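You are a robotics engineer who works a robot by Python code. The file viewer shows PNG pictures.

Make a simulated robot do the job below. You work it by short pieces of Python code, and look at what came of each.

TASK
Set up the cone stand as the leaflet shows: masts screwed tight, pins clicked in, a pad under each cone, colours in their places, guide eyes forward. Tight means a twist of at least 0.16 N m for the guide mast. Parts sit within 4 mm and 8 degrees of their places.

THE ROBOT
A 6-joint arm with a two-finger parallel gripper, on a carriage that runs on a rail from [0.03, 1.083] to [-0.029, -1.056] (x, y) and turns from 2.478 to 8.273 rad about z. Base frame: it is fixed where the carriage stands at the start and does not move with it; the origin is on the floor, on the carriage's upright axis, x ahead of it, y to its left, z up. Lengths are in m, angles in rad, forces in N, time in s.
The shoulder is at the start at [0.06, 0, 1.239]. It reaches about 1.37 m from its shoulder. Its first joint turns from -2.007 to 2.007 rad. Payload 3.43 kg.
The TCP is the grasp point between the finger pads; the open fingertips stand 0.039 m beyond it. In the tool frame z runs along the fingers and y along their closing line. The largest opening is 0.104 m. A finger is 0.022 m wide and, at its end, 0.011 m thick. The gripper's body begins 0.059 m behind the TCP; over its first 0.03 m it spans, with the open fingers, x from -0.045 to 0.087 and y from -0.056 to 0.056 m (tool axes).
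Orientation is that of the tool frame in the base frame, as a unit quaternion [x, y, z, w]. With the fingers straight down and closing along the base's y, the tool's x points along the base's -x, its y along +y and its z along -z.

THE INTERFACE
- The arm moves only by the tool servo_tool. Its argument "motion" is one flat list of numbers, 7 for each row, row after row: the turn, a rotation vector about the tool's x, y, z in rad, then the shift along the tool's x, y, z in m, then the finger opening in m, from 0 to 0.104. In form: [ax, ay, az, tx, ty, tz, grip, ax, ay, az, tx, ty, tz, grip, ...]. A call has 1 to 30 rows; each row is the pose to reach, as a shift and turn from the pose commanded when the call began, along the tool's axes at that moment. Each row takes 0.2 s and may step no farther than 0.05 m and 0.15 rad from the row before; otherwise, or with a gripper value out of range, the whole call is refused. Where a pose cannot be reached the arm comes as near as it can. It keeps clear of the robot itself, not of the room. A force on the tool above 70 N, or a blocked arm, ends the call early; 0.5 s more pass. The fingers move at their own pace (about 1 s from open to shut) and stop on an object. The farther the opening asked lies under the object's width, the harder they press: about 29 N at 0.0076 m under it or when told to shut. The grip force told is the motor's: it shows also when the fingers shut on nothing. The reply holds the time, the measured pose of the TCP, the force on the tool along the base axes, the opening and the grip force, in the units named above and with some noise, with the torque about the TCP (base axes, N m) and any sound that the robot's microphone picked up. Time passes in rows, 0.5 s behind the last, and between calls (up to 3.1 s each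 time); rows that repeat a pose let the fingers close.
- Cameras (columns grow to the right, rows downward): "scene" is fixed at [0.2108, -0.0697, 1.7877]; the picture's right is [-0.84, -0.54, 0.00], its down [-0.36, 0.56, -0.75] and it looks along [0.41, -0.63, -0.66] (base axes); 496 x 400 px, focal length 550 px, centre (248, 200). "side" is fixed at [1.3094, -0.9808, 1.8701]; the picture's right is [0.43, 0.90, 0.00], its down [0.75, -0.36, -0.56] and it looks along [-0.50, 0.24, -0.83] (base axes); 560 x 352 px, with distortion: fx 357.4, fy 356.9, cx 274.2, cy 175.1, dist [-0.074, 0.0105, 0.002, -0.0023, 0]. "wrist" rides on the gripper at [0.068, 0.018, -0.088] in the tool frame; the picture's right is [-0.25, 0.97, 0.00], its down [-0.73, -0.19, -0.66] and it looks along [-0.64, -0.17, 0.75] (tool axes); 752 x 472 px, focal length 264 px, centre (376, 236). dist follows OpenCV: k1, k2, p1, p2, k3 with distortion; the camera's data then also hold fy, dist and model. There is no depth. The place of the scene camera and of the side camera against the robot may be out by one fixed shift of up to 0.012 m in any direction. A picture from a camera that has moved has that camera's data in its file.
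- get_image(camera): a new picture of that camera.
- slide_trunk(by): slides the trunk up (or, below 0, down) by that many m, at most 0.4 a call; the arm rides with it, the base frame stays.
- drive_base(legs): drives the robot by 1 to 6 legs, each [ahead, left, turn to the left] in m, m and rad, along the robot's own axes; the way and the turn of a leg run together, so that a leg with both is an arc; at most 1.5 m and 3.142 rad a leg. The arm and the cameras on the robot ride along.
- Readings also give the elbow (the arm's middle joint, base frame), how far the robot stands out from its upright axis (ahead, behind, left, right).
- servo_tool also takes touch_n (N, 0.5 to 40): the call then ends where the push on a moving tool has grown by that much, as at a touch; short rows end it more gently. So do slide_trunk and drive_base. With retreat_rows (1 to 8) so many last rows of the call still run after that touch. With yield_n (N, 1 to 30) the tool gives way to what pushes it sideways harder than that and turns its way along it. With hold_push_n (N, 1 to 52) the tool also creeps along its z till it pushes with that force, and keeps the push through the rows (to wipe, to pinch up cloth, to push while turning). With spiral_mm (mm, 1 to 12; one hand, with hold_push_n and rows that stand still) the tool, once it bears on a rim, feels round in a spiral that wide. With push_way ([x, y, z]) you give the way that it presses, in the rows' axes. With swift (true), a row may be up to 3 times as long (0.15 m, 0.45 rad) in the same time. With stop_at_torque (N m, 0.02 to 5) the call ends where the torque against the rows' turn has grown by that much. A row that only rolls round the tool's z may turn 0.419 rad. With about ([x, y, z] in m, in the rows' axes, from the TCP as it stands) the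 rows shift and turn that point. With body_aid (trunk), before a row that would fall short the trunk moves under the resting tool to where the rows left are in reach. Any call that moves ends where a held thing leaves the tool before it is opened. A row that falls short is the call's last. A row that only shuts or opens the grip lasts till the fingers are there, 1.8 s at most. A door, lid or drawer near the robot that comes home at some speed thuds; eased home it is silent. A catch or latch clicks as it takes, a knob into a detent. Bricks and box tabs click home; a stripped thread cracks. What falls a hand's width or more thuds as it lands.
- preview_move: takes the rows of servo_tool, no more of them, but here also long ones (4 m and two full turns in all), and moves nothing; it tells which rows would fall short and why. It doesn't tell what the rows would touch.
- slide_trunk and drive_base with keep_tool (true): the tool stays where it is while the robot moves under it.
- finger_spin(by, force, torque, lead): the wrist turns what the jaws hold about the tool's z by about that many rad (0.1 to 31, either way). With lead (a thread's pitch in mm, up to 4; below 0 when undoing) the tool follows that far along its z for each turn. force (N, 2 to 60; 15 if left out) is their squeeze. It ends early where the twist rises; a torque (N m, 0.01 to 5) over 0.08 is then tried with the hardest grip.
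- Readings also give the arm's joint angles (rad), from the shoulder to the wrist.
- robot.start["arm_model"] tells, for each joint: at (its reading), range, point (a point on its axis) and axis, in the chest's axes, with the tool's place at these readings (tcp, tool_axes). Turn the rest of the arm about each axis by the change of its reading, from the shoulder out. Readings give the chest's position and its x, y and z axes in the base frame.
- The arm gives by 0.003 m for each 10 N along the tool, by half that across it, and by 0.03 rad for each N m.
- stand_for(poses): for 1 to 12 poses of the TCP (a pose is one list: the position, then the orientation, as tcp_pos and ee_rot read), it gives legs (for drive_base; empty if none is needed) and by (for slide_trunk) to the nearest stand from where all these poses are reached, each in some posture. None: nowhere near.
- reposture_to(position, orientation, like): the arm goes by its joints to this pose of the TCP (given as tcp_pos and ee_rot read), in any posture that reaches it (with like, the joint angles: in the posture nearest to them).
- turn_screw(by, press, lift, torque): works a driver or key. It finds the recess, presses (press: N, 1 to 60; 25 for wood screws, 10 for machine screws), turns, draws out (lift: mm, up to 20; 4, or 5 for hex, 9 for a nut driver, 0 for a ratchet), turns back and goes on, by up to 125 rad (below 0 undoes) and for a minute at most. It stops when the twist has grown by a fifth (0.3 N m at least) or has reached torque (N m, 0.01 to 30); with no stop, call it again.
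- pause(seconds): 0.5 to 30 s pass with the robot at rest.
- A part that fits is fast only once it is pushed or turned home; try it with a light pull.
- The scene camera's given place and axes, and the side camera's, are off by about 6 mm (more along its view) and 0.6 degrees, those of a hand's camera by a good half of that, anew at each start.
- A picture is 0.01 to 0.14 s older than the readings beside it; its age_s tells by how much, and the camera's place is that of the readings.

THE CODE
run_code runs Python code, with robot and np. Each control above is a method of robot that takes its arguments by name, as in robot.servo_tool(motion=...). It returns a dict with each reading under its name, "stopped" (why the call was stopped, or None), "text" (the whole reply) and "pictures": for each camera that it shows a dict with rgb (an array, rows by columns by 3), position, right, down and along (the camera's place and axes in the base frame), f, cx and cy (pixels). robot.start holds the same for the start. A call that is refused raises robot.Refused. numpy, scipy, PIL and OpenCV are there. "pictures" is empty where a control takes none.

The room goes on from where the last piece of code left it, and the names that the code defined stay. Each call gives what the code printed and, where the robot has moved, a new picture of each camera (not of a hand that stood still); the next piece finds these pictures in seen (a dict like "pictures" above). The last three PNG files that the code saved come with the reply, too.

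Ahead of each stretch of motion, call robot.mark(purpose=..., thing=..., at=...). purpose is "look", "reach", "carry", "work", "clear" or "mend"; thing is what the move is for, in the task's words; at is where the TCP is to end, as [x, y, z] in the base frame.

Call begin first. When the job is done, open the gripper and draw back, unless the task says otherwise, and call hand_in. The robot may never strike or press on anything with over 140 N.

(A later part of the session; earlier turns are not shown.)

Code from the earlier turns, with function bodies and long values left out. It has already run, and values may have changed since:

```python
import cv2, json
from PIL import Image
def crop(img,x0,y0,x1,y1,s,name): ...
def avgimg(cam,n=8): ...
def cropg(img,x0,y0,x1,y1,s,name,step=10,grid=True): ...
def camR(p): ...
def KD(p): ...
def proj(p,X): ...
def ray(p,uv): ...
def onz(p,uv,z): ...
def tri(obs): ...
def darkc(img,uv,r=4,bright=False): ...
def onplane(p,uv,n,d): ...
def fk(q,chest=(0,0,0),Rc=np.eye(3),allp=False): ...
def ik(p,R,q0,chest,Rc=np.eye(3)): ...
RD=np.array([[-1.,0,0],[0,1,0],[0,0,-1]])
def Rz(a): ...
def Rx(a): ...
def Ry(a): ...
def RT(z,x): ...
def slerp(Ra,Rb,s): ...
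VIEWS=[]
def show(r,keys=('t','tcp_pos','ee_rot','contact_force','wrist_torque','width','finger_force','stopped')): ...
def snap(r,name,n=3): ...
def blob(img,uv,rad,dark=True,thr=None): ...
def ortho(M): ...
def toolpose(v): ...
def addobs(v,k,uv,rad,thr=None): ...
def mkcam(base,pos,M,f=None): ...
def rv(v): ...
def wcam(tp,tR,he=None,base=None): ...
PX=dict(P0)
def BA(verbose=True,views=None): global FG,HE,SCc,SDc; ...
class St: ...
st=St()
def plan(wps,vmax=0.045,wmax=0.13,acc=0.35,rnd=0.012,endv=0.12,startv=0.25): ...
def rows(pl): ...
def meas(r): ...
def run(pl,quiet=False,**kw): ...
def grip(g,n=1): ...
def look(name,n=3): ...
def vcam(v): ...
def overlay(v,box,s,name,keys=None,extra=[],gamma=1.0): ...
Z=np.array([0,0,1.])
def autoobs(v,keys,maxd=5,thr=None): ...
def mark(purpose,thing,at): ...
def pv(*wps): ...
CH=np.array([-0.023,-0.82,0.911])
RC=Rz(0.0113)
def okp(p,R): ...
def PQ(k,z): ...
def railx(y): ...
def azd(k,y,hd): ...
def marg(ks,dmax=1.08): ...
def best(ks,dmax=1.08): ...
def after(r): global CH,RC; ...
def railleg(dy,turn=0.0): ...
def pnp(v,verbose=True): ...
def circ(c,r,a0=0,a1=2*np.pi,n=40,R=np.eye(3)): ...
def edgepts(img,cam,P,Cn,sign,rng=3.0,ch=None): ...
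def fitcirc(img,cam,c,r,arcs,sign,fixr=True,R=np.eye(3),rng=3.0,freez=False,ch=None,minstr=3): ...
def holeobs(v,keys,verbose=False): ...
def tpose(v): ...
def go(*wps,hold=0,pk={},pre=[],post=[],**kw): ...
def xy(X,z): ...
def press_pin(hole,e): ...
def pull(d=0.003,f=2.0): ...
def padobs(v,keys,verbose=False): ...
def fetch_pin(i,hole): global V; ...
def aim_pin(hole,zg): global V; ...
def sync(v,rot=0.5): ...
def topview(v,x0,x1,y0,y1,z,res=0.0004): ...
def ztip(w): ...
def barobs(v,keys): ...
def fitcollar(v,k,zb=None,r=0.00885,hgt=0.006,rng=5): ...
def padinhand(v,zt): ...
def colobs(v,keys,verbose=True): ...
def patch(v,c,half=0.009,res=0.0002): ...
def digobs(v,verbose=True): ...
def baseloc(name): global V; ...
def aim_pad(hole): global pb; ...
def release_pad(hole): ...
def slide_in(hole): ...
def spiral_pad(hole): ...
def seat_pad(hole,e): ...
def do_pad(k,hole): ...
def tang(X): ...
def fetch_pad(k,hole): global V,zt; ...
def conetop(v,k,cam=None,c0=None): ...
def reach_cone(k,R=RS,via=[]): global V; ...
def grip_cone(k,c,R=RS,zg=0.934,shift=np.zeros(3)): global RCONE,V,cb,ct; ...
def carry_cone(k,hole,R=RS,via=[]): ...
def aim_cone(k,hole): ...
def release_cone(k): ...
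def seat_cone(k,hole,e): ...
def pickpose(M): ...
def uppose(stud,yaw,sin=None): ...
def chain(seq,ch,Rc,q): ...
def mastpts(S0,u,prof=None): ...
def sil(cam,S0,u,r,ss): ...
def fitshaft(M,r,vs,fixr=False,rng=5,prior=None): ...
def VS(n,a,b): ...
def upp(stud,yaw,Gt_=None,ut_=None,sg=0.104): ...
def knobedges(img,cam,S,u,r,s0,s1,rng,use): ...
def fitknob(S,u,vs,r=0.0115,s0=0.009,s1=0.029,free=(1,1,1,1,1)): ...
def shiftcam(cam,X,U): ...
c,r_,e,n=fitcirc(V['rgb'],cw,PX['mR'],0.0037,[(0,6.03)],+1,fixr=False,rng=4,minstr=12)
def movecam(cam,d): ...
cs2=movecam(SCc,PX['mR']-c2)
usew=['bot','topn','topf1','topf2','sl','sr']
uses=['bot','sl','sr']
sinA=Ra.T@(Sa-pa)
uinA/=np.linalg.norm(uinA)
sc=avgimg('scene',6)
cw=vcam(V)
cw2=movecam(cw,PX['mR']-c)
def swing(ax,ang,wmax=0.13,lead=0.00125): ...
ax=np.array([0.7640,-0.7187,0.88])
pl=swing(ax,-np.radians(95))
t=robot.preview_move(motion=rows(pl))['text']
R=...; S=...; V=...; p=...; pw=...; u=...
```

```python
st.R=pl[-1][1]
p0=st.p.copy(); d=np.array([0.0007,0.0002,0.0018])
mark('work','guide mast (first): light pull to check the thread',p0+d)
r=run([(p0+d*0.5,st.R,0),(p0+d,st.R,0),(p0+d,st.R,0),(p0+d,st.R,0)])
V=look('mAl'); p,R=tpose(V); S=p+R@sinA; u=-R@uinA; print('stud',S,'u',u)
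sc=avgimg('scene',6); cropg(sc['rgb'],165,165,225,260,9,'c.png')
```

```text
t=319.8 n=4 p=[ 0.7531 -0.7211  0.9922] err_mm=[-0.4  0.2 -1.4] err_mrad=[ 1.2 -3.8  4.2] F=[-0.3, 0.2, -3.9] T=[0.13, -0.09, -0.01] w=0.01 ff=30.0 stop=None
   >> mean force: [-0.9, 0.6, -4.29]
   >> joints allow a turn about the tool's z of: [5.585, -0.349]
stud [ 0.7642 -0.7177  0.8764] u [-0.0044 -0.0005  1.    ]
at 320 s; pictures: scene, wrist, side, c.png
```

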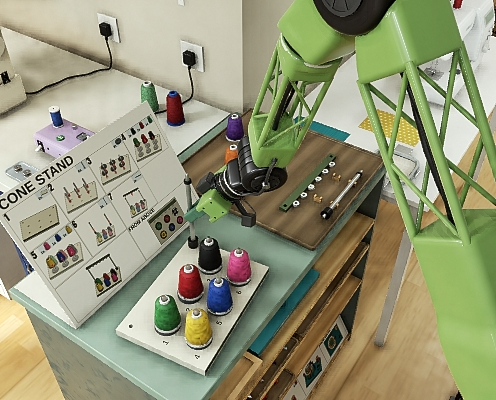

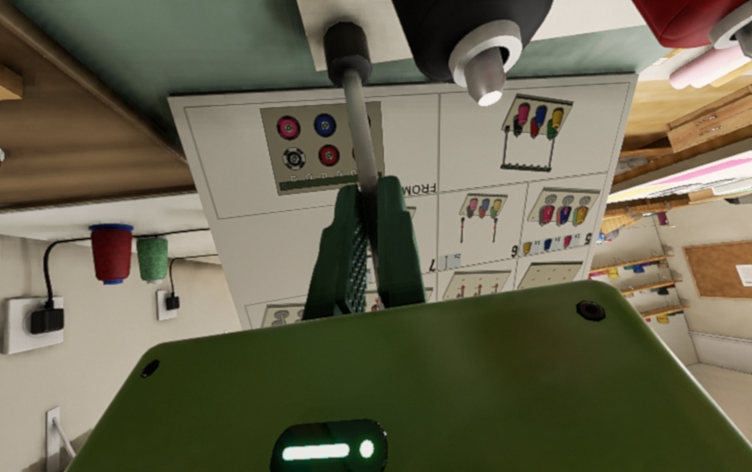

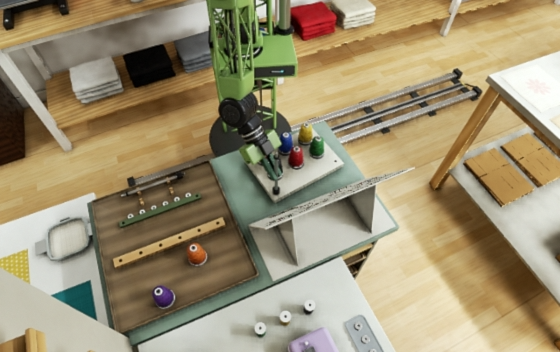

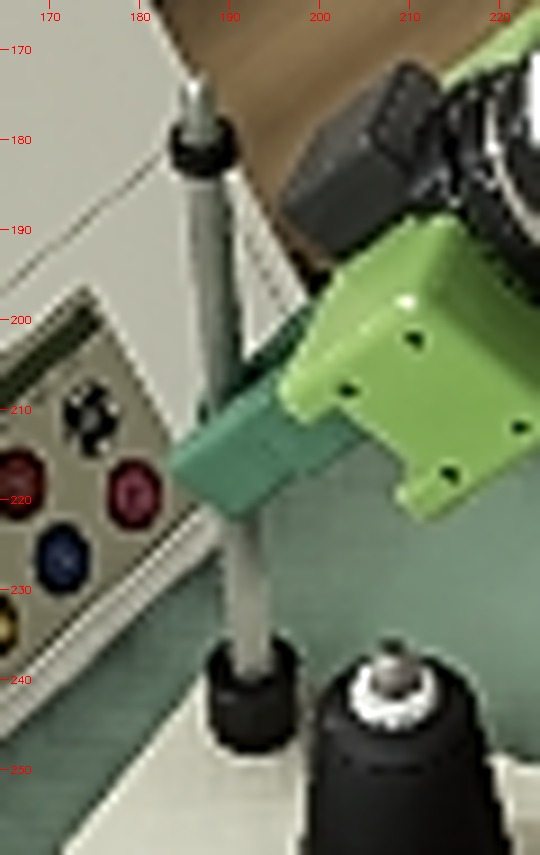

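```python
def slideup(ax,yaw_end,zc,g=0.032,N=14):
    p0,R0=st.p.copy(),st.R.copy(); G0=p0+R0@np.array([0,0,0.0164]); R1=Rz(yaw_end)@RD
    w=[(p0+Z*0.012,R0,g),(p0+Z*0.04,slerp(R0,R1,0.08),g)]
    for t in (0.3,0.55,0.8,1.0):
        R=slerp(R0,R1,t); zz=0.0164+(0.008-0.0164)*t; h=G0[2]+0.04+(zc-G0[2]-0.04)*t
        w.append((xy(ax,h)-R@np.array([0,0,zz]),R,g))
    return w
axR=np.array([0.7642,-0.7181,0.88]); zc=0.876+0.1965
for ye in (17,30,45):
    w=slideup(axR,np.radians(ye),zc); print(ye)
    chain([('now',st.p,st.R)]+[(str(i),x[0],x[1]) for i,x in enumerate(w)],CH,RC.T,np.array(st.r['joint angles']))
w=slideup(axR,np.radians(17),zc)
pl=plan(w,vmax=0.03,wmax=0.08,rnd=0.005)
for p,R,g in pl:
    tip=R.T@(xy(axR,1.091)-p); print(p,round(g,3),tip, R.T@(xy(axR,p[2]-0.01)-p))
print(robot.preview_move(motion=rows(pl))['text'])
```

```text
17
now      [ 0.04  0.56  2.2   2.01  0.48 -2.61] min|j6| 9 maxstep 0 True
0        [ 0.04  0.55  2.19  1.97  0.47 -2.57] min|j6| 0.47 maxstep 0.01 True
1        [ 0.03  0.5   2.15  1.72  0.4  -2.3 ] min|j6| 0.4 maxstep 0.04 True
2        [-0.    0.49  2.07  1.07  0.34 -1.63] min|j6| 0.34 maxstep 0.09 True
3        [-0.04  0.49  1.98  0.44  0.44 -0.99] min|j6| 0.34 maxstep 0.1 True
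4        [-0.07  0.5   1.89  0.13  0.63 -0.68] min|j6| 0.46 maxstep 0.05 True
5        [-0.09  0.52  1.82 -0.    0.8  -0.55] min|j6| 0.65 maxstep 0.02 True
30
now      [ 0.04  0.56  2.2   2.01  0.48 -2.61] min|j6| 9 maxstep 0 True
0        [ 0.04  0.55  2.19  1.97  0.47 -2.57] min|j6| 0.47 maxstep 0.01 True
1        [ 0.03  0.51  2.15  1.71  0.41 -2.31] min|j6| 0.41 maxstep 0.04 True
2        [ 0.    0.49  2.07  1.06  0.36 -1.7 ] min|j6| 0.36 maxstep 0.09 True
3        [-0.03  0.49  1.98  0.47  0.46 -1.14] min|j6| 0.36 maxstep 0.09 True
4        [-0.06  0.5   1.89  0.15  0.64 -0.88] min|j6| 0.48 maxstep 0.05 True
5        [-0.09  0.52  1.82 -0.    0.8  -0.78] min|j6| 0.66 maxstep 0.02 True
45
now      [ 0.04  0.56  2.2   2.01  0.48 -2.61] min|j6| 9 maxstep 0 True
0        [ 0.04  0.55  2.19  1.97  0.47 -2.57] min|j6| 0.47 maxstep 0.01 True
1        [ 0.03  0.51  2.15  1.7   0.41 -2.32] min|j6| 0.41 maxstep 0.04 True
2        [ 0.01  0.49  2.06  1.06  0.38 -1.77] min|j6| 0.38 maxstep 0.08 True
3        [-0.02  0.49  1.97  0.49  0.49 -1.32] min|j6| 0.39 maxstep 0.09 True
4        [-0.06  0.5   1.88  0.17  0.66 -1.11] min|j6| 0.51 maxstep 0.05 True
5        [-0.09  0.52  1.82 -0.    0.8  -1.04] min|j6| 0.67 maxstep 0.02 True
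[ 0.7535 -0.7214  1.0064] 0.032 [-0.0641 -0.0002 -0.0564] [-0.0018 -0.      0.0149]
[ 0.7536 -0.7214  1.0296] 0.032 [-0.047  -0.0001 -0.0412] [-0.0025 -0.      0.0147]
[ 0.7555 -0.7208  1.0406] 0.032 [-0.0357 -0.0001 -0.0367] [-0.002  -0.      0.0134]
[ 0.7576 -0.7201  1.0481] 0.032 [-0.0271 -0.0001 -0.034 ] [-0.0011 -0.      0.0121]
[ 0.7589 -0.7197  1.0536] 0.032 [-0.0207 -0.     -0.0316] [-0.0008 -0.      0.0114]
[ 0.7602 -0.7193  1.0588] 0.032 [-0.0151 -0.     -0.0287] [-0.0005 -0.      0.0108]
[ 0.7613 -0.719   1.0639] 0.032 [-0.0103 -0.     -0.0253] [-0.0003  0.      0.0105]
[ 0.7623 -0.7187  1.0688] 0.032 [-0.0062 -0.     -0.0214] [-0.0001  0.      0.0102]
[ 0.7631 -0.7184  1.0735] 0.032 [-0.0032 -0.     -0.0172] [0.     0.     0.0101]
[ 0.7637 -0.7183  1.077 ] 0.032 [-0.0014  0.     -0.0139] [0.   0.   0.01]
[ 0.764  -0.7182  1.0793] 0.032 [-0.0004  0.     -0.0117] [0.   0.   0.01]
[ 0.7642 -0.7181  1.0805] 0.032 [ 0.     -0.     -0.0105] [-0.    0.    0.01]
every row is in reach
at 320 s; pictures: scene, wrist, side
```

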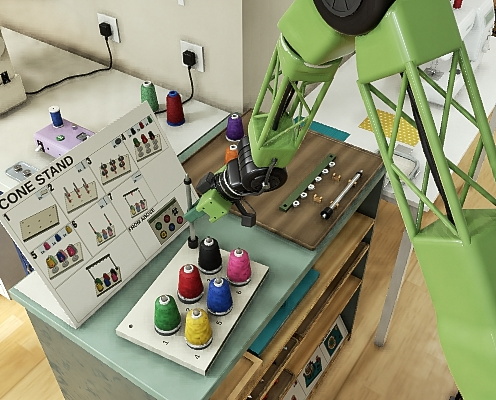

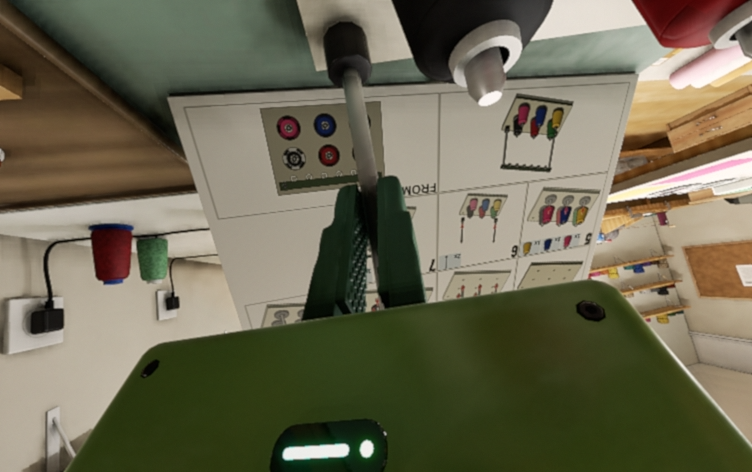

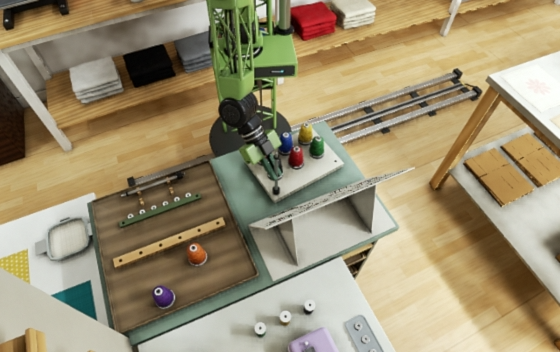

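```python
mark('reach','guide mast (first): its collar from above',w[-1][0])
p1=st.p-Z*0.001
r=go(*w,pre=[(p1,st.R,0),(p1,st.R,0.032)],pk=dict(vmax=0.03,wmax=0.08,rnd=0.005),hold=1)
V=look('mAt'); digobs(V,False); pnp(V); p,R=tpose(V); print(p,R[:,2], V['tp'])
PROF2=[(0.009,0.012),(0.029,0.012),(0.029,0.005),(0.1,0.005),(0.15,0.005),(0.194,0.0075),(0.199,0.0075),(0.215,0.002)]
overlay(V,(300,100,460,330),5,'a.png',extra=list(mastpts(xy(axR,0.876),Z,PROF2)),gamma=0.6)
```

```text
t=323.6 n=16 p=[ 0.7634 -0.7181  1.0791] err_mm=[-0.8 -0.  -1.4] err_mrad=[-4.8 -6.1  0.7] F=[0.7, -0.2, -0.5] T=[-0.02, -0.02, -0.01] w=0.0317 ff=0.1 stop=None
   >> joints allow a turn about the tool's z of: [3.491, -2.443]
pnp [] [0. 0. 0. 0. 0. 0.] rms px None
[ 0.7634 -0.7181  1.0791] [ 0.0061 -0.0048 -1.    ] [ 0.7634 -0.7181  1.0791]
at 324 s; pictures: scene, wrist, side, a.png
```

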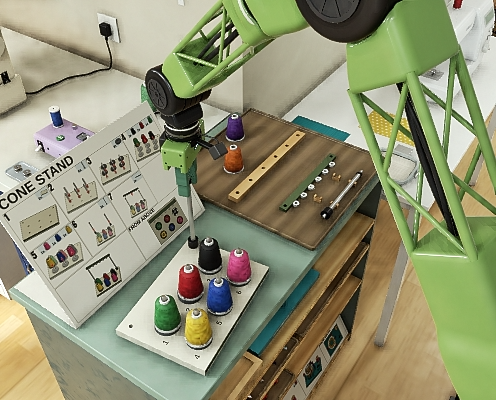

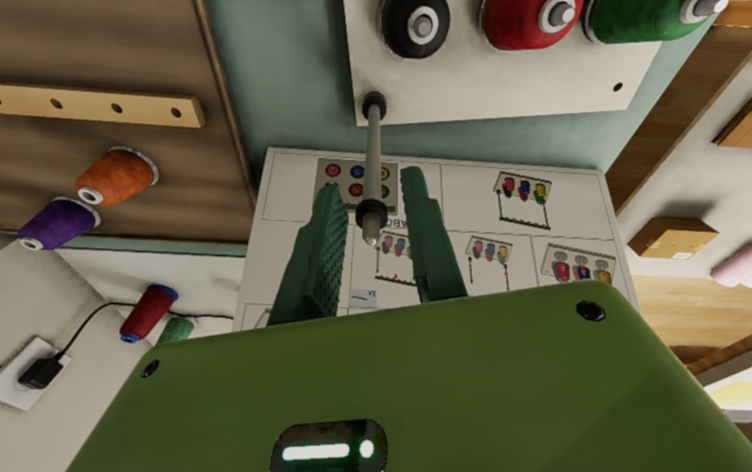

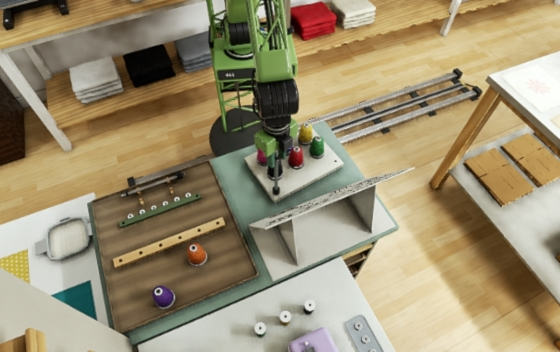

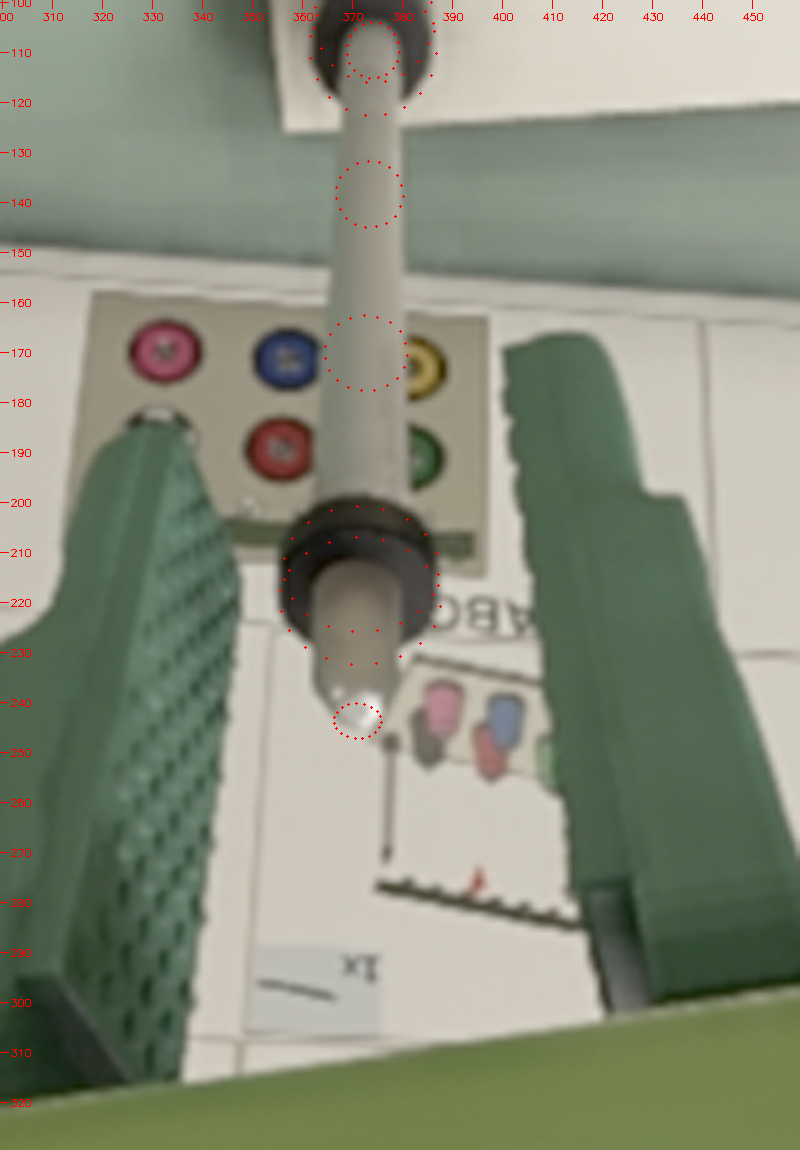

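```python
def mastloc(V,ax,z0,holes=['mL']):
    holeobs(V,holes,True); 
    cw=vcam(V); S=xy(ax,z0)
    K,r1,s1,e=fitknob(S,Z,[(V['rgb'],cw,['bot','topn','sl','sr'],1)],r=0.0119,s1=0.0283,free=(1,1,0,0,0)); print('knob',K,e)
    cc,rr,e,n=fitcirc(V['rgb'],cw,xy(ax,z0+0.199),0.0078,[(0,6.03)],0,fixr=False,rng=3); print('collar top',cc,rr,e,n)
    C,r1,s1,e=fitknob(S,Z,[(V['rgb'],cw,['bot','topn','sl','sr','topf1','topf2'],1)],r=0.0078,s0=0.194,s1=0.199,free=(1,1,0,1,1)); print('collar',C,r1,s1,e)
    return K,C
K,C=mastloc(V,axR,0.876)
sc=avgimg('scene',6)
M1,rr,e=fitshaft(np.array([xy(axR,0.876),xy(axR,1.091)]),0.005,[(V['rgb'],vcam(V),np.linspace(0.05,0.17,16)),(sc['rgb'],cs2,np.linspace(0.04,0.15,16))],rng=2); print(M1,rr,e)
overlay(V,(340,70,410,260),6,'a.png',extra=list(mastpts(K,Z,PROF2)),gamma=0.6)
c3=dict(cs2); c3['rgb']=sc['rgb']; overlay(c3,(165,160,215,260),10,'c.png',extra=list(mastpts(xy(axR,0.876),Z,PROF2)))
```

```text
mL [ 0.2 -0.5  0. ] 3.73 0.17 24 True
knob [ 0.764  -0.7184  0.876 ] 0.11825057162337924
collar top [ 0.7631 -0.7185  1.075 ] 0.00771778136951384 0.5601807484843491 21
collar [ 0.763  -0.7184  0.876 ] 0.007656921553785725 0.1987611274640743 0.12283799954163117
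[[ 0.7663 -0.7183  0.876 ]
 [ 0.7643 -0.7184  1.091 ]] 0.005136778806862385 0.19510280959057993
at 324 s; pictures: a.png, c.png
```

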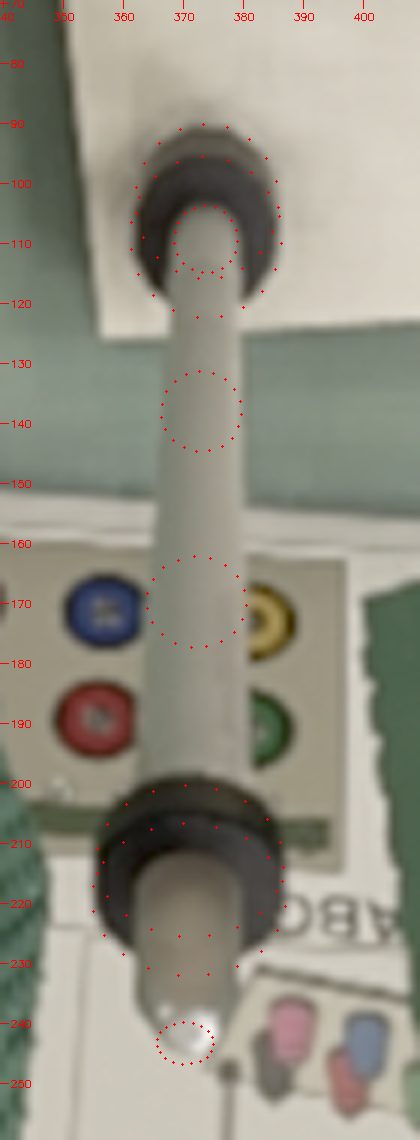

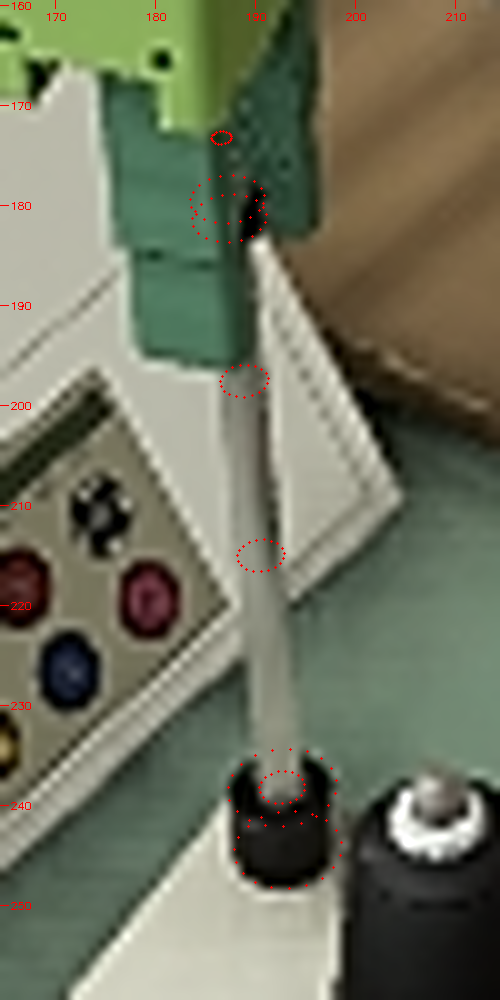

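```python
mark('work','guide mast (first): screw it tight',st.p-Z*0.005)
r=robot.finger_spin(by=31,force=15,torque=0.23,lead=1.25)
mR_=after(r); st.R=mR_; st.g=r['width']
V=look('mAs'); print(st.p,st.R)
```

```text
t: 387.8
tcp_pos: [0.7635, -0.7198, 1.0756]
ee_rot: [0.868, 0.496, -0.006, 0.001]
contact_force: [0.0, 0.3, 0.5]
mean force: [0.03, 0.04, -0.06]
wrist_torque: [0.0, 0.0, 0.0]
width: 0.0236
finger_force: 0.0
joint angles: [-0.094, 0.525, 0.0, 1.824, -0.014, 0.798, 1.861]
elbow: [0.416, -0.6285, 1.5778]
trunk travel left (down, up): [-0.622, 0.368]
robot x, y, heading: [-0.015, -0.5107, -0.35]
stands out: [0.866, 0.703, 1.773, 0.78]
chest position: [-0.014, -0.5098, 1.0057]
chest axes: [[0.94, -0.3412, 0.0], [0.3412, 0.94, 0.0], [0.0, 0.0, 1.0]]
fingers rolled: 18.099
strokes: 8
[ 0.7639 -0.7187  1.0756] [[ 0.5087  0.8609 -0.0094]
 [ 0.8609 -0.5088 -0.008 ]
 [-0.0117 -0.0041 -0.9999]]
at 388 s; pictures: scene, wrist, side
```

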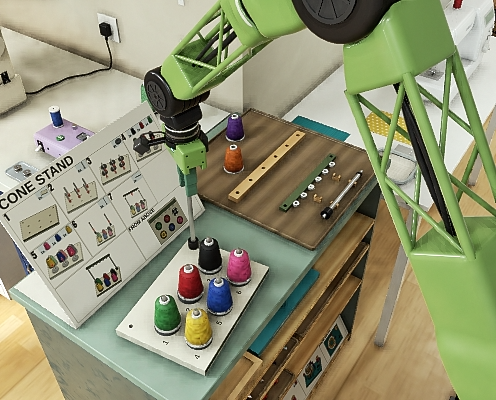

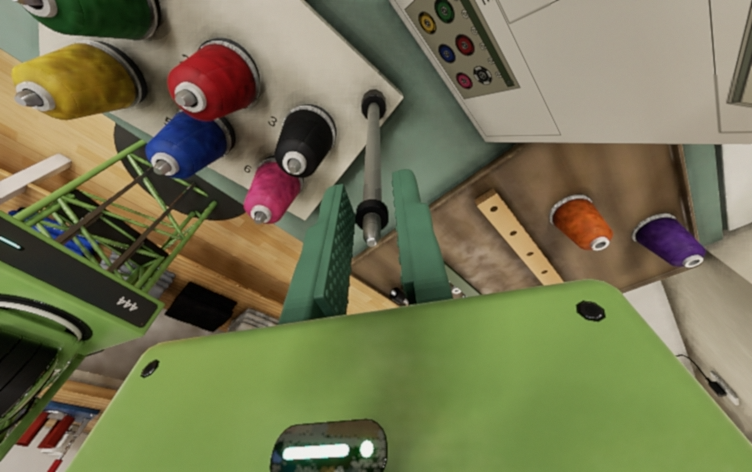

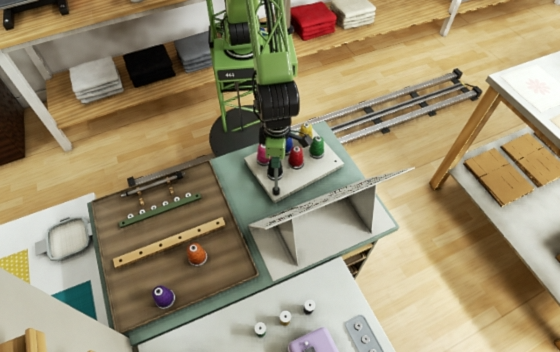

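```python
print(r['stopped'])
K,C=mastloc(V,axR,0.8725,holes=[])
r=robot.finger_spin(by=16,force=15,torque=0.23,lead=1.25)
mR_=after(r); st.R=mR_; st.g=r['width']; print(r['stopped'])
V=look('mAs2'); print(st.p,st.R)
```

```text
None
knob [ 0.7632 -0.7191  0.8725] 0.14790361698508064
collar top [ 0.7636 -0.7189  1.0715] 0.007674030386325242 0.6527769543434022 20
collar [ 0.7641 -0.7186  0.8725] 0.007588778313991919 0.1996783440757261 0.13000257386385783
t: 451.0
tcp_pos: [0.7635, -0.7204, 1.0729]
ee_rot: [0.929, 0.37, -0.001, -0.006]
contact_force: [-0.5, 0.1, -0.6]
mean force: [-0.31, 0.28, -0.16]
wrist_torque: [-0.01, -0.01, 0.02]
width: 0.0248
finger_force: 0.0
joint angles: [-0.087, 0.531, 0.0, 1.824, 0.012, 0.798, 2.114]
elbow: [0.4162, -0.6296, 1.5774]
trunk travel left (down, up): [-0.622, 0.368]
robot x, y, heading: [-0.015, -0.5107, -0.35]
stands out: [0.876, 0.703, 1.773, 0.78]
chest position: [-0.014, -0.5098, 1.0057]
chest axes: [[0.94, -0.3412, 0.0], [0.3412, 0.94, 0.0], [0.0, 0.0, 1.0]]
fingers rolled: 16.005
strokes: 6
None
[ 0.7642 -0.7193  1.0726] [[ 0.7262  0.6875 -0.0056]
 [ 0.6875 -0.7261  0.0109]
 [ 0.0035 -0.0118 -0.9999]]
at 451 s; pictures: scene, wrist, side
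```

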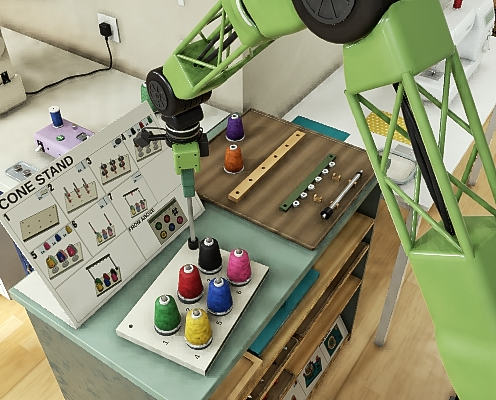

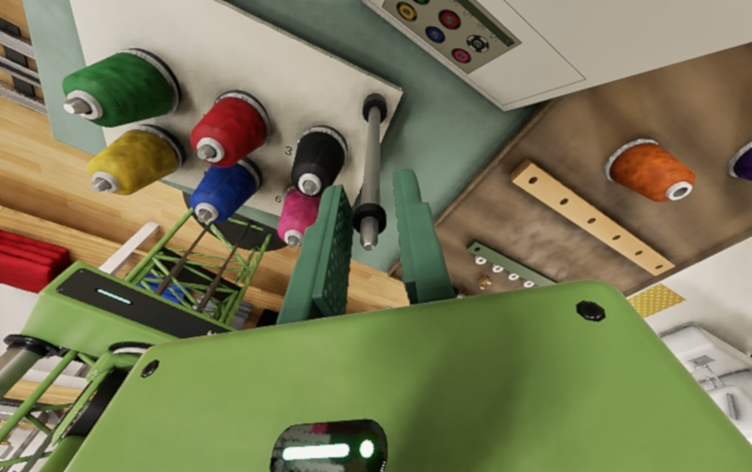

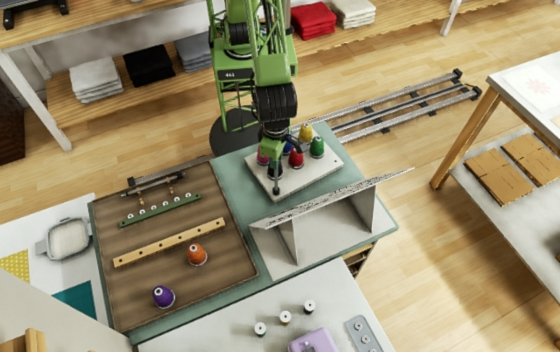

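```python
print({k:v for k,v in r.items() if k not in('pictures','text')})
sc2=avgimg('scene',8)
for nm in ('mAt','mAs','mAs2'):
    v=[x for x in VIEWS if x['name']==nm][-1]; v['obs']={}
    try: digobs(v,False)
    except Exception as e: print(e)
    holeobs(v,['mL'],True); pnp(v); v['d']=np.zeros(6)
    cw=vcam(v); print(nm,v['tp'])
    for z0 in (0.876,0.871):
        S=xy(axR,z0)
        K,r1,s1,e=fitknob(S,Z,[(v['rgb'],cw,['bot','topn','sl','sr'],1)],r=0.0119,s1=0.0283,free=(1,1,0,0,0))
        C,r1,s1,e2=fitknob(S,Z,[(v['rgb'],cw,['bot','topn','sl','sr','topf1','topf2'],1)],r=0.00765,s0=0.194,s1=0.199,free=(1,1,0,0,0)); print('  knob',K,round(e,2),'collar',C,round(e2,2))
cropg(sc2['rgb'],110,220,280,380,5,'c.png'); cropg(sc['rgb'],110,220,280,380,5,'b.png')
overlay(V,(340,70,420,260),6,'a.png',extra=list(mastpts(xy(axR,0.871),Z,PROF2)),gamma=0.6)
```

```text
{'stopped': None, 't': 451.0, 'tcp_pos': [0.7635, -0.7204, 1.0729], 'ee_rot': [0.929, 0.37, -0.001, -0.006], 'contact_force': [-0.5, 0.1, -0.6], 'mean force': [-0.31, 0.28, -0.16], 'wrist_torque': [-0.01, -0.01, 0.02], 'width': 0.0248, 'finger_force': 0.0, 'joint angles': [-0.087, 0.531, 0.0, 1.824, 0.012, 0.798, 2.114], 'elbow': [0.4162, -0.6296, 1.5774], 'trunk travel left (down, up)': [-0.622, 0.368], 'robot x, y, heading': [-0.015, -0.5107, -0.35], 'stands out': [0.876, 0.703, 1.773, 0.78], 'chest position': [-0.014, -0.5098, 1.0057], 'chest axes': [[0.94, -0.3412, 0.0], [0.3412, 0.94, 0.0], [0.0, 0.0, 1.0]], 'fingers rolled': 16.005, 'strokes': 6}
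   mL [ 0.2 -0.5  0. ] 3.73 0.17 24 True
pnp ['mL'] [-0.2  0.2  0.1  0.3  0.1  0.1] rms px 0.04
mAt [ 0.7634 -0.7181  1.0791]
  knob [ 0.764  -0.7184  0.876 ] 0.12 collar [ 0.763  -0.7184  0.876 ] 0.25
  knob [ 0.7651 -0.7184  0.871 ] 0.12 collar [ 0.7663 -0.7184  0.871 ] 0.38
pnp ['d3'] [ 1.3  0.5 -0.3  0.2 -0.6 -0.3] rms px 0.15
mAs [ 0.7639 -0.7187  1.0756]
  knob [ 0.7637 -0.7186  0.876 ] 0.29 collar [ 0.7657 -0.717   0.876 ] 0.49
  knob [ 0.763  -0.7192  0.871 ] 0.15 collar [ 0.7632 -0.7195  0.871 ] 0.3
pnp [] [0. 0. 0. 0. 0. 0.] rms px None
mAs2 [ 0.7642 -0.7193  1.0726]
  knob [ 0.7635 -0.7185  0.876 ] 0.3 collar [ 0.7658 -0.7173  0.876 ] 0.47
  knob [ 0.7625 -0.7189  0.871 ] 0.25 collar [ 0.7627 -0.7188  0.871 ] 0.3
at 451 s; pictures: c.png, b.png, a.png
```

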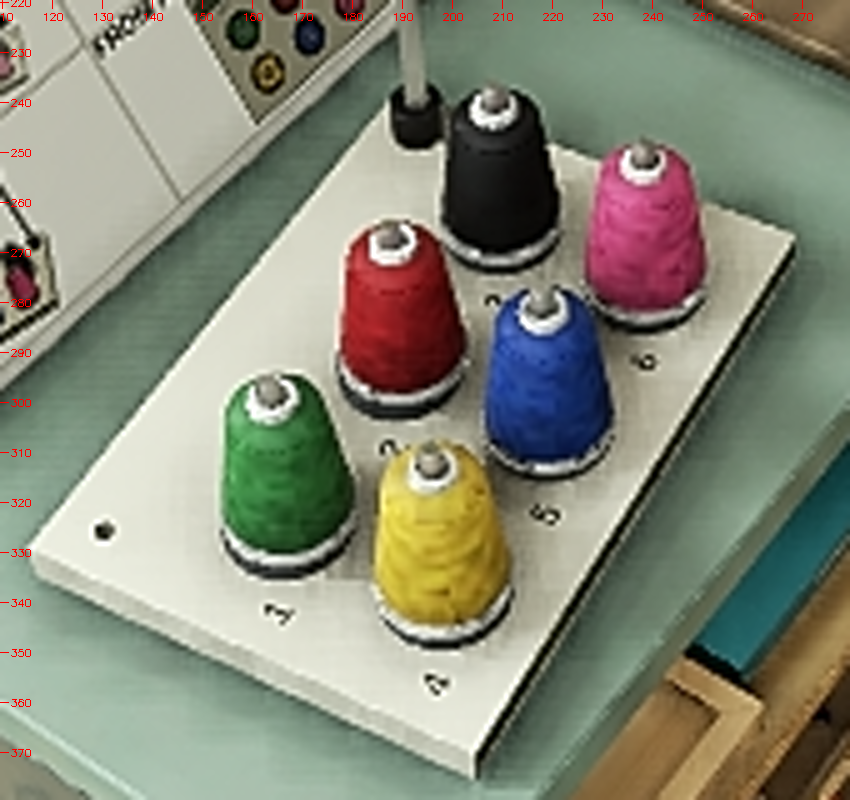

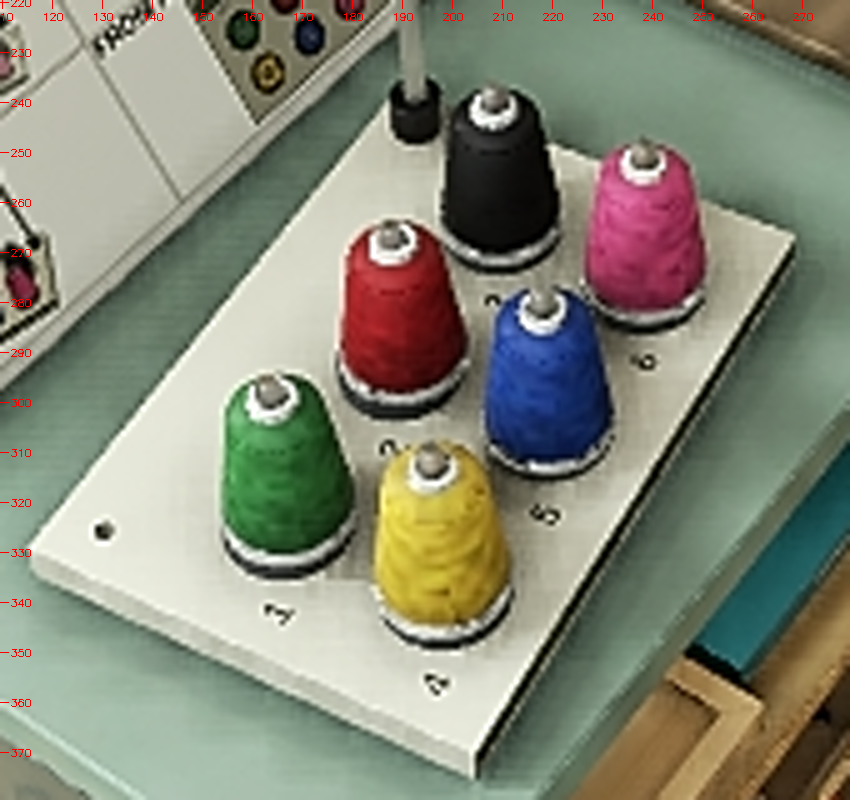

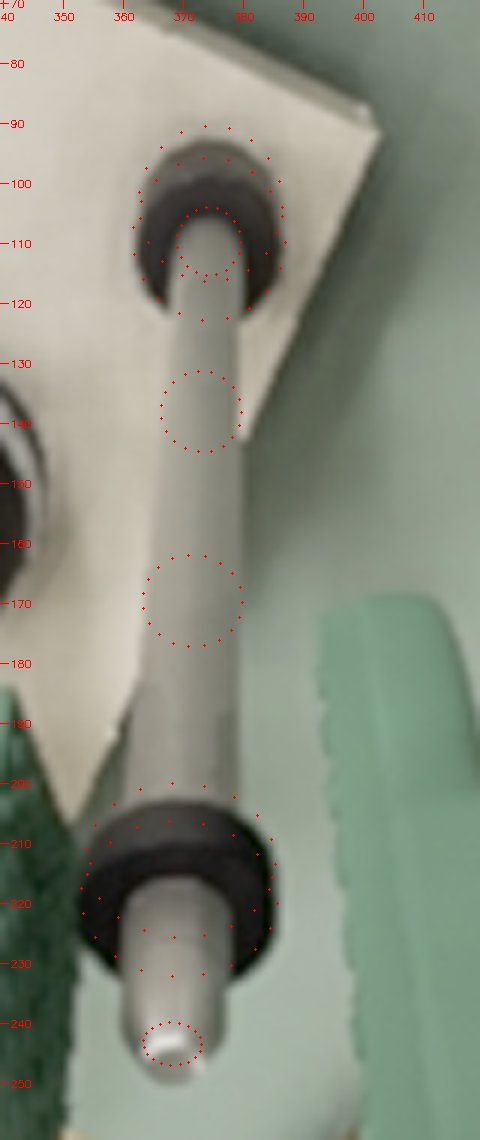

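```python
yaw=np.arctan2(-st.R[1,0],-st.R[0,0]); print(np.degrees(yaw))
pc=xy(np.array([0.7638,-0.7185,0]),st.p[2]); Rc_=st.R.copy()
mark('work','guide mast (first): tighten it with a full grip',pc)
r=run([(pc,Rc_,st.g),(pc,Rc_,0.0),(pc,Rc_,0.0)])
pl=[(pc,Rc_@Rz(a),0) for a in np.arange(1,9)*0.03]
r=run(pl,stop_at_torque=0.24)
print(r['text'])
```

```text
-136.568409327922
t=451.9 n=3 p=[ 0.7651 -0.7184  1.0729] err_mm=[1.3 0.1 0.3] err_mrad=[0.9 0.5 1.7] F=[0.4, -0.8, 0.2] T=[0.0, -0.01, 0.06] w=0.0159 ff=28.9 stop=None
   >> mean force: [-0.57, 0.09, -0.03]
   >> joints allow a turn about the tool's z of: [0.873, -5.061]
t=454.6 n=8 p=[ 0.7653 -0.718   1.0723] err_mm=[ 1.5  0.5 -0.4] err_mrad=[-4.1 -2.   9.2] F=[4.3, -0.6, 2.3] T=[-0.01, -0.01, 0.09] w=0.0159 ff=29.0 stop=None
   >> joints allow a turn about the tool's z of: [0.524, -5.236]
t: 454.6
tcp_pos: [0.7651, -0.7192, 1.0731]
ee_rot: [0.966, 0.26, -0.001, -0.003]
contact_force: [4.3, -0.6, 2.3]
wrist_torque: [-0.01, -0.01, 0.09]
width: 0.0159
finger_force: 29.0
joint angles: [-0.091, 0.527, 0.0, 1.827, 0.007, 0.791, 2.353]
elbow: [0.4207, -0.6316, 1.5768]
joints allow a turn about the tool's z of: [0.524, -5.236]
trunk travel left (down, up): [-0.622, 0.368]
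robot x, y, heading: [-0.015, -0.5108, -0.348]
stands out: [0.886, 0.703, 1.773, 0.78]
chest position: [-0.0139, -0.5099, 1.0058]
chest axes: [[0.94, -0.3412, -0.0001], [0.3412, 0.94, 0.0], [0.0001, 0.0, 1.0]]
at 455 s; pictures: scene, wrist, side
```

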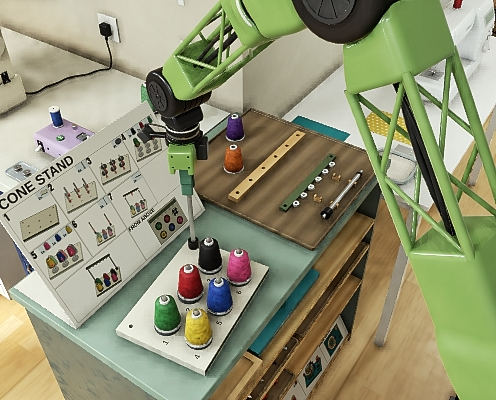

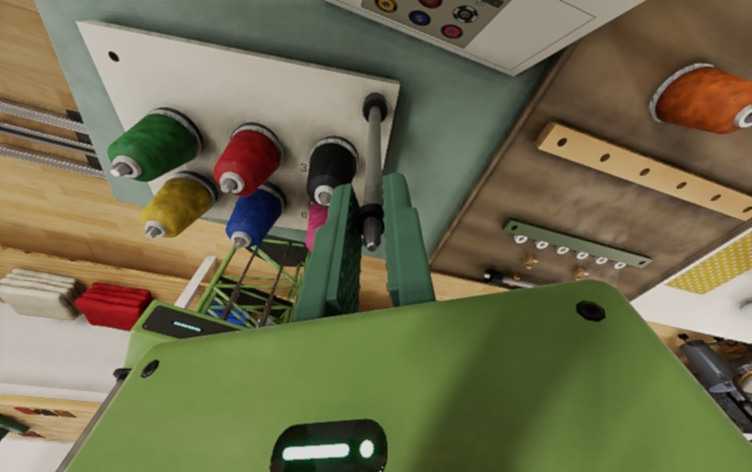

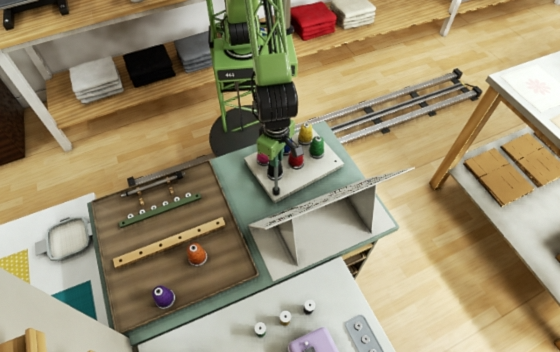

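```python
V=look('mAs3',8)
def polyphase(v,S,s,r,arcs,orders=(8,10,12,14,16,20,24),show=True,sign=0):
    cw=vcam(v); c0=S+Z*s; w=cw['position']-c0; a0=np.arctan2(w[1],w[0])
    A=[];Rr=[]
    for it in range(2):
        A=[];Rr=[]
        for b0,b1 in arcs:
            P=circ(c0,r,a0+b0,a0+b1,int((b1-b0)/0.04)); e,N,s_=edgepts(v['rgb'],cw,P,c0,sign,2.0)
            X=np.array([onz(cw,x,c0[2]) for x in e])-c0; A+=list(np.arctan2(X[:,1],X[:,0])[s_>3]); Rr+=list(np.hypot(X[:,0],X[:,1])[s_>3])
        A=np.array(A);Rr=np.array(Rr); B=np.c_[np.ones_like(A),np.cos(A),np.sin(A)]; k=np.linalg.lstsq(B,Rr,rcond=None)[0]; c0=c0+np.array([k[1],k[2],0]); r=k[0]
    out={}
    for n in orders:
        B=np.c_[np.ones_like(A),np.cos(A),np.sin(A),np.cos(2*A),np.sin(2*A),np.cos(n*A),np.sin(n*A)]; k=np.linalg.lstsq(B,Rr,rcond=None)[0]
        out[n]=(round(np.hypot(k[5],k[6])*1000,3),round(np.degrees(np.arctan2(k[6],k[5])/n)%(360/n),1))
    return out
for nm,z0 in (('mAt',0.875),('mAs',0.8725),('mAs2',0.8725),('mAs3',0.8725)):
    v=[x for x in VIEWS if x['name']==nm][-1]; v['d']=np.zeros(6); cw=vcam(v)
    K,r1,s1,e=fitknob(xy(axR,z0),Z,[(v['rgb'],cw,['bot','topn','sl','sr'],1)],r=0.0119,s1=0.0283,free=(1,1,0,0,0))
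    print(nm,'yaw',np.degrees(np.arctan2(-v['tR'][1,0],-v['tR'][0,0])).round(1))
    print('  bot',polyphase(v,K,0.009,0.0117,[(-1.3,1.3)]))
    print('  top',polyphase(v,K,0.0283,0.0117,[(-1.2,1.2),(1.6,2.5),(-2.5,-1.6)]))
ims=[]
for nm in ('mAt','mAs','mAs2','mAs3'):
    v=[x for x in VIEWS if x['name']==nm][-1]; im=(255*(v['rgb']/255.)**0.6).astype(np.uint8)
    ims.append(np.vstack([cv2.resize(im[85:130,352:396],None,fx=8,fy=8,interpolation=cv2.INTER_CUBIC),cv2.resize(im[192:255,348:392],None,fx=8,fy=8,interpolation=cv2.INTER_CUBIC)]))
Image.fromarray(np.hstack(ims)).save('a.png')
```

```text
mAt yaw 17.0
  bot {8: (np.float64(0.07), np.float64(18.8)), 10: (np.float64(0.148), np.float64(19.8)), 12: (np.float64(0.062), np.float64(11.5)), 14: (np.float64(0.081), np.float64(11.8)), 16: (np.float64(0.043), np.float64(19.5)), 20: (np.float64(0.055), np.float64(12.2)), 24: (np.float64(0.027), np.float64(7.3))}
  top {8: (np.float64(0.12), np.float64(41.7)), 10: (np.float64(0.111), np.float64(23.2)), 12: (np.float64(0.162), np.float64(14.2)), 14: (np.float64(0.056), np.float64(4.5)), 16: (np.float64(0.029), np.float64(20.5)), 20: (np.float64(0.011), np.float64(12.5)), 24: (np.float64(0.046), np.float64(2.0))}
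mAs yaw -120.6
  bot {8: (np.float64(0.121), np.float64(7.7)), 10: (np.float64(0.031), np.float64(1.7)), 12: (np.float64(0.195), np.float64(5.2)), 14: (np.float64(0.048), np.float64(3.7)), 16: (np.float64(0.02), np.float64(0.7)), 20: (np.float64(0.05), np.float64(13.2)), 24: (np.float64(0.022), np.float64(3.5))}
  top {8: (np.float64(0.218), np.float64(2.5)), 10: (np.float64(0.07), np.float64(25.1)), 12: (np.float64(0.185), np.float64(3.7)), 14: (np.float64(0.046), np.float64(10.7)), 16: (np.float64(0.039), np.float64(6.6)), 20: (np.float64(0.04), np.float64(4.5)), 24: (np.float64(0.024), np.float64(4.4))}
mAs2 yaw -136.6
  bot {8: (np.float64(0.065), np.float64(15.4)), 10: (np.float64(0.028), np.float64(7.0)), 12: (np.float64(0.122), np.float64(4.6)), 14: (np.float64(0.076), np.float64(10.2)), 16: (np.float64(0.067), np.float64(19.8)), 20: (np.float64(0.036), np.float64(13.3)), 24: (np.float64(0.044), np.float64(2.6))}
  top {8: (np.float64(0.163), np.float64(31.9)), 10: (np.float64(0.044), np.float64(5.0)), 12: (np.float64(0.135), np.float64(1.3)), 14: (np.float64(0.112), np.float64(2.3)), 16: (np.float64(0.075), np.float64(15.1)), 20: (np.float64(0.076), np.float64(8.3)), 24: (np.float64(0.06), np.float64(3.1))}
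mAs3 yaw -149.8
  bot {8: (np.float64(0.053), np.float64(22.5)), 10: (np.float64(0.064), np.float64(1.0)), 12: (np.float64(0.145), np.float64(5.4)), 14: (np.float64(0.045), np.float64(0.6)), 16: (np.float64(0.062), np.float64(16.1)), 20: (np.float64(0.026), np.float64(1.0)), 24: (np.float64(0.075), np.float64(5.3))}
  top {8: (np.float64(0.126), np.float64(22.2)), 10: (np.float64(0.174), np.float64(34.8)), 12: (np.float64(0.225), np.float64(4.1)), 14: (np.float64(0.034), np.float64(8.3)), 16: (np.float64(0.037), np.float64(0.2)), 20: (np.float64(0.058), np.float64(8.0)), 24: (np.float64(0.09), np.float64(3.8))}
at 455 s; pictures: a.png
```

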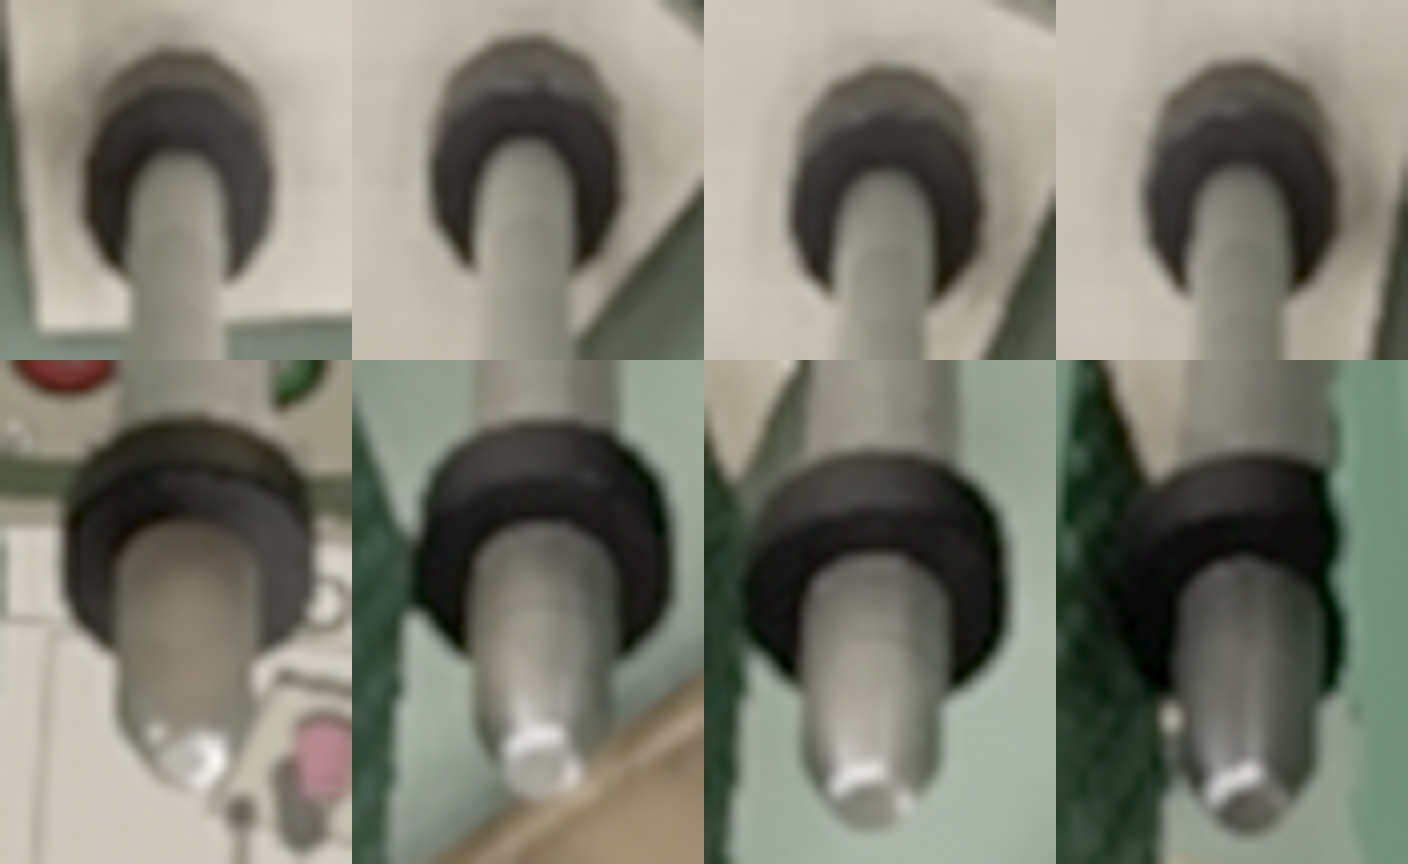

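```python
for i in range(4):
    r=robot.pause(seconds=0.5); print(r['t'],r['wrist_torque'],r['contact_force'],r.get('mean force'),r['width'],r['finger_force'],r['joint angles'][6])
print(r['text'])
```

```text
455.1 [-0.02, 0.0, 0.07] [3.5, -0.7, 2.2] [4.0, -0.87, 1.86] 0.0159 29.3 2.353
455.6 [-0.04, 0.0, 0.06] [4.0, -1.5, 3.1] [4.22, -0.85, 2.36] 0.0159 29.2 2.353
456.1 [-0.01, 0.0, 0.11] [3.9, -1.6, 2.2] [3.84, -0.99, 2.01] 0.0159 29.0 2.354
456.6 [0.01, -0.04, 0.08] [3.9, -1.4, 2.2] [3.6, -0.6, 2.45] 0.0159 28.7 2.354
t: 456.6
tcp_pos: [0.7651, -0.7192, 1.0731]
ee_rot: [0.966, 0.26, -0.001, -0.003]
contact_force: [3.9, -1.4, 2.2]
mean force: [3.6, -0.6, 2.45]
wrist_torque: [0.01, -0.04, 0.08]
width: 0.0159
finger_force: 28.7
joint angles: [-0.091, 0.527, 0.0, 1.827, 0.007, 0.791, 2.354]
elbow: [0.4207, -0.6316, 1.5768]
trunk travel left (down, up): [-0.622, 0.368]
robot x, y, heading: [-0.015, -0.5107, -0.35]
stands out: [0.886, 0.703, 1.773, 0.78]
chest position: [-0.0139, -0.5099, 1.0057]
chest axes: [[0.94, -0.3412, -0.0001], [0.3412, 0.94, 0.0], [0.0001, 0.0, 1.0]]
at 457 s; pictures: scene, wrist, side
```

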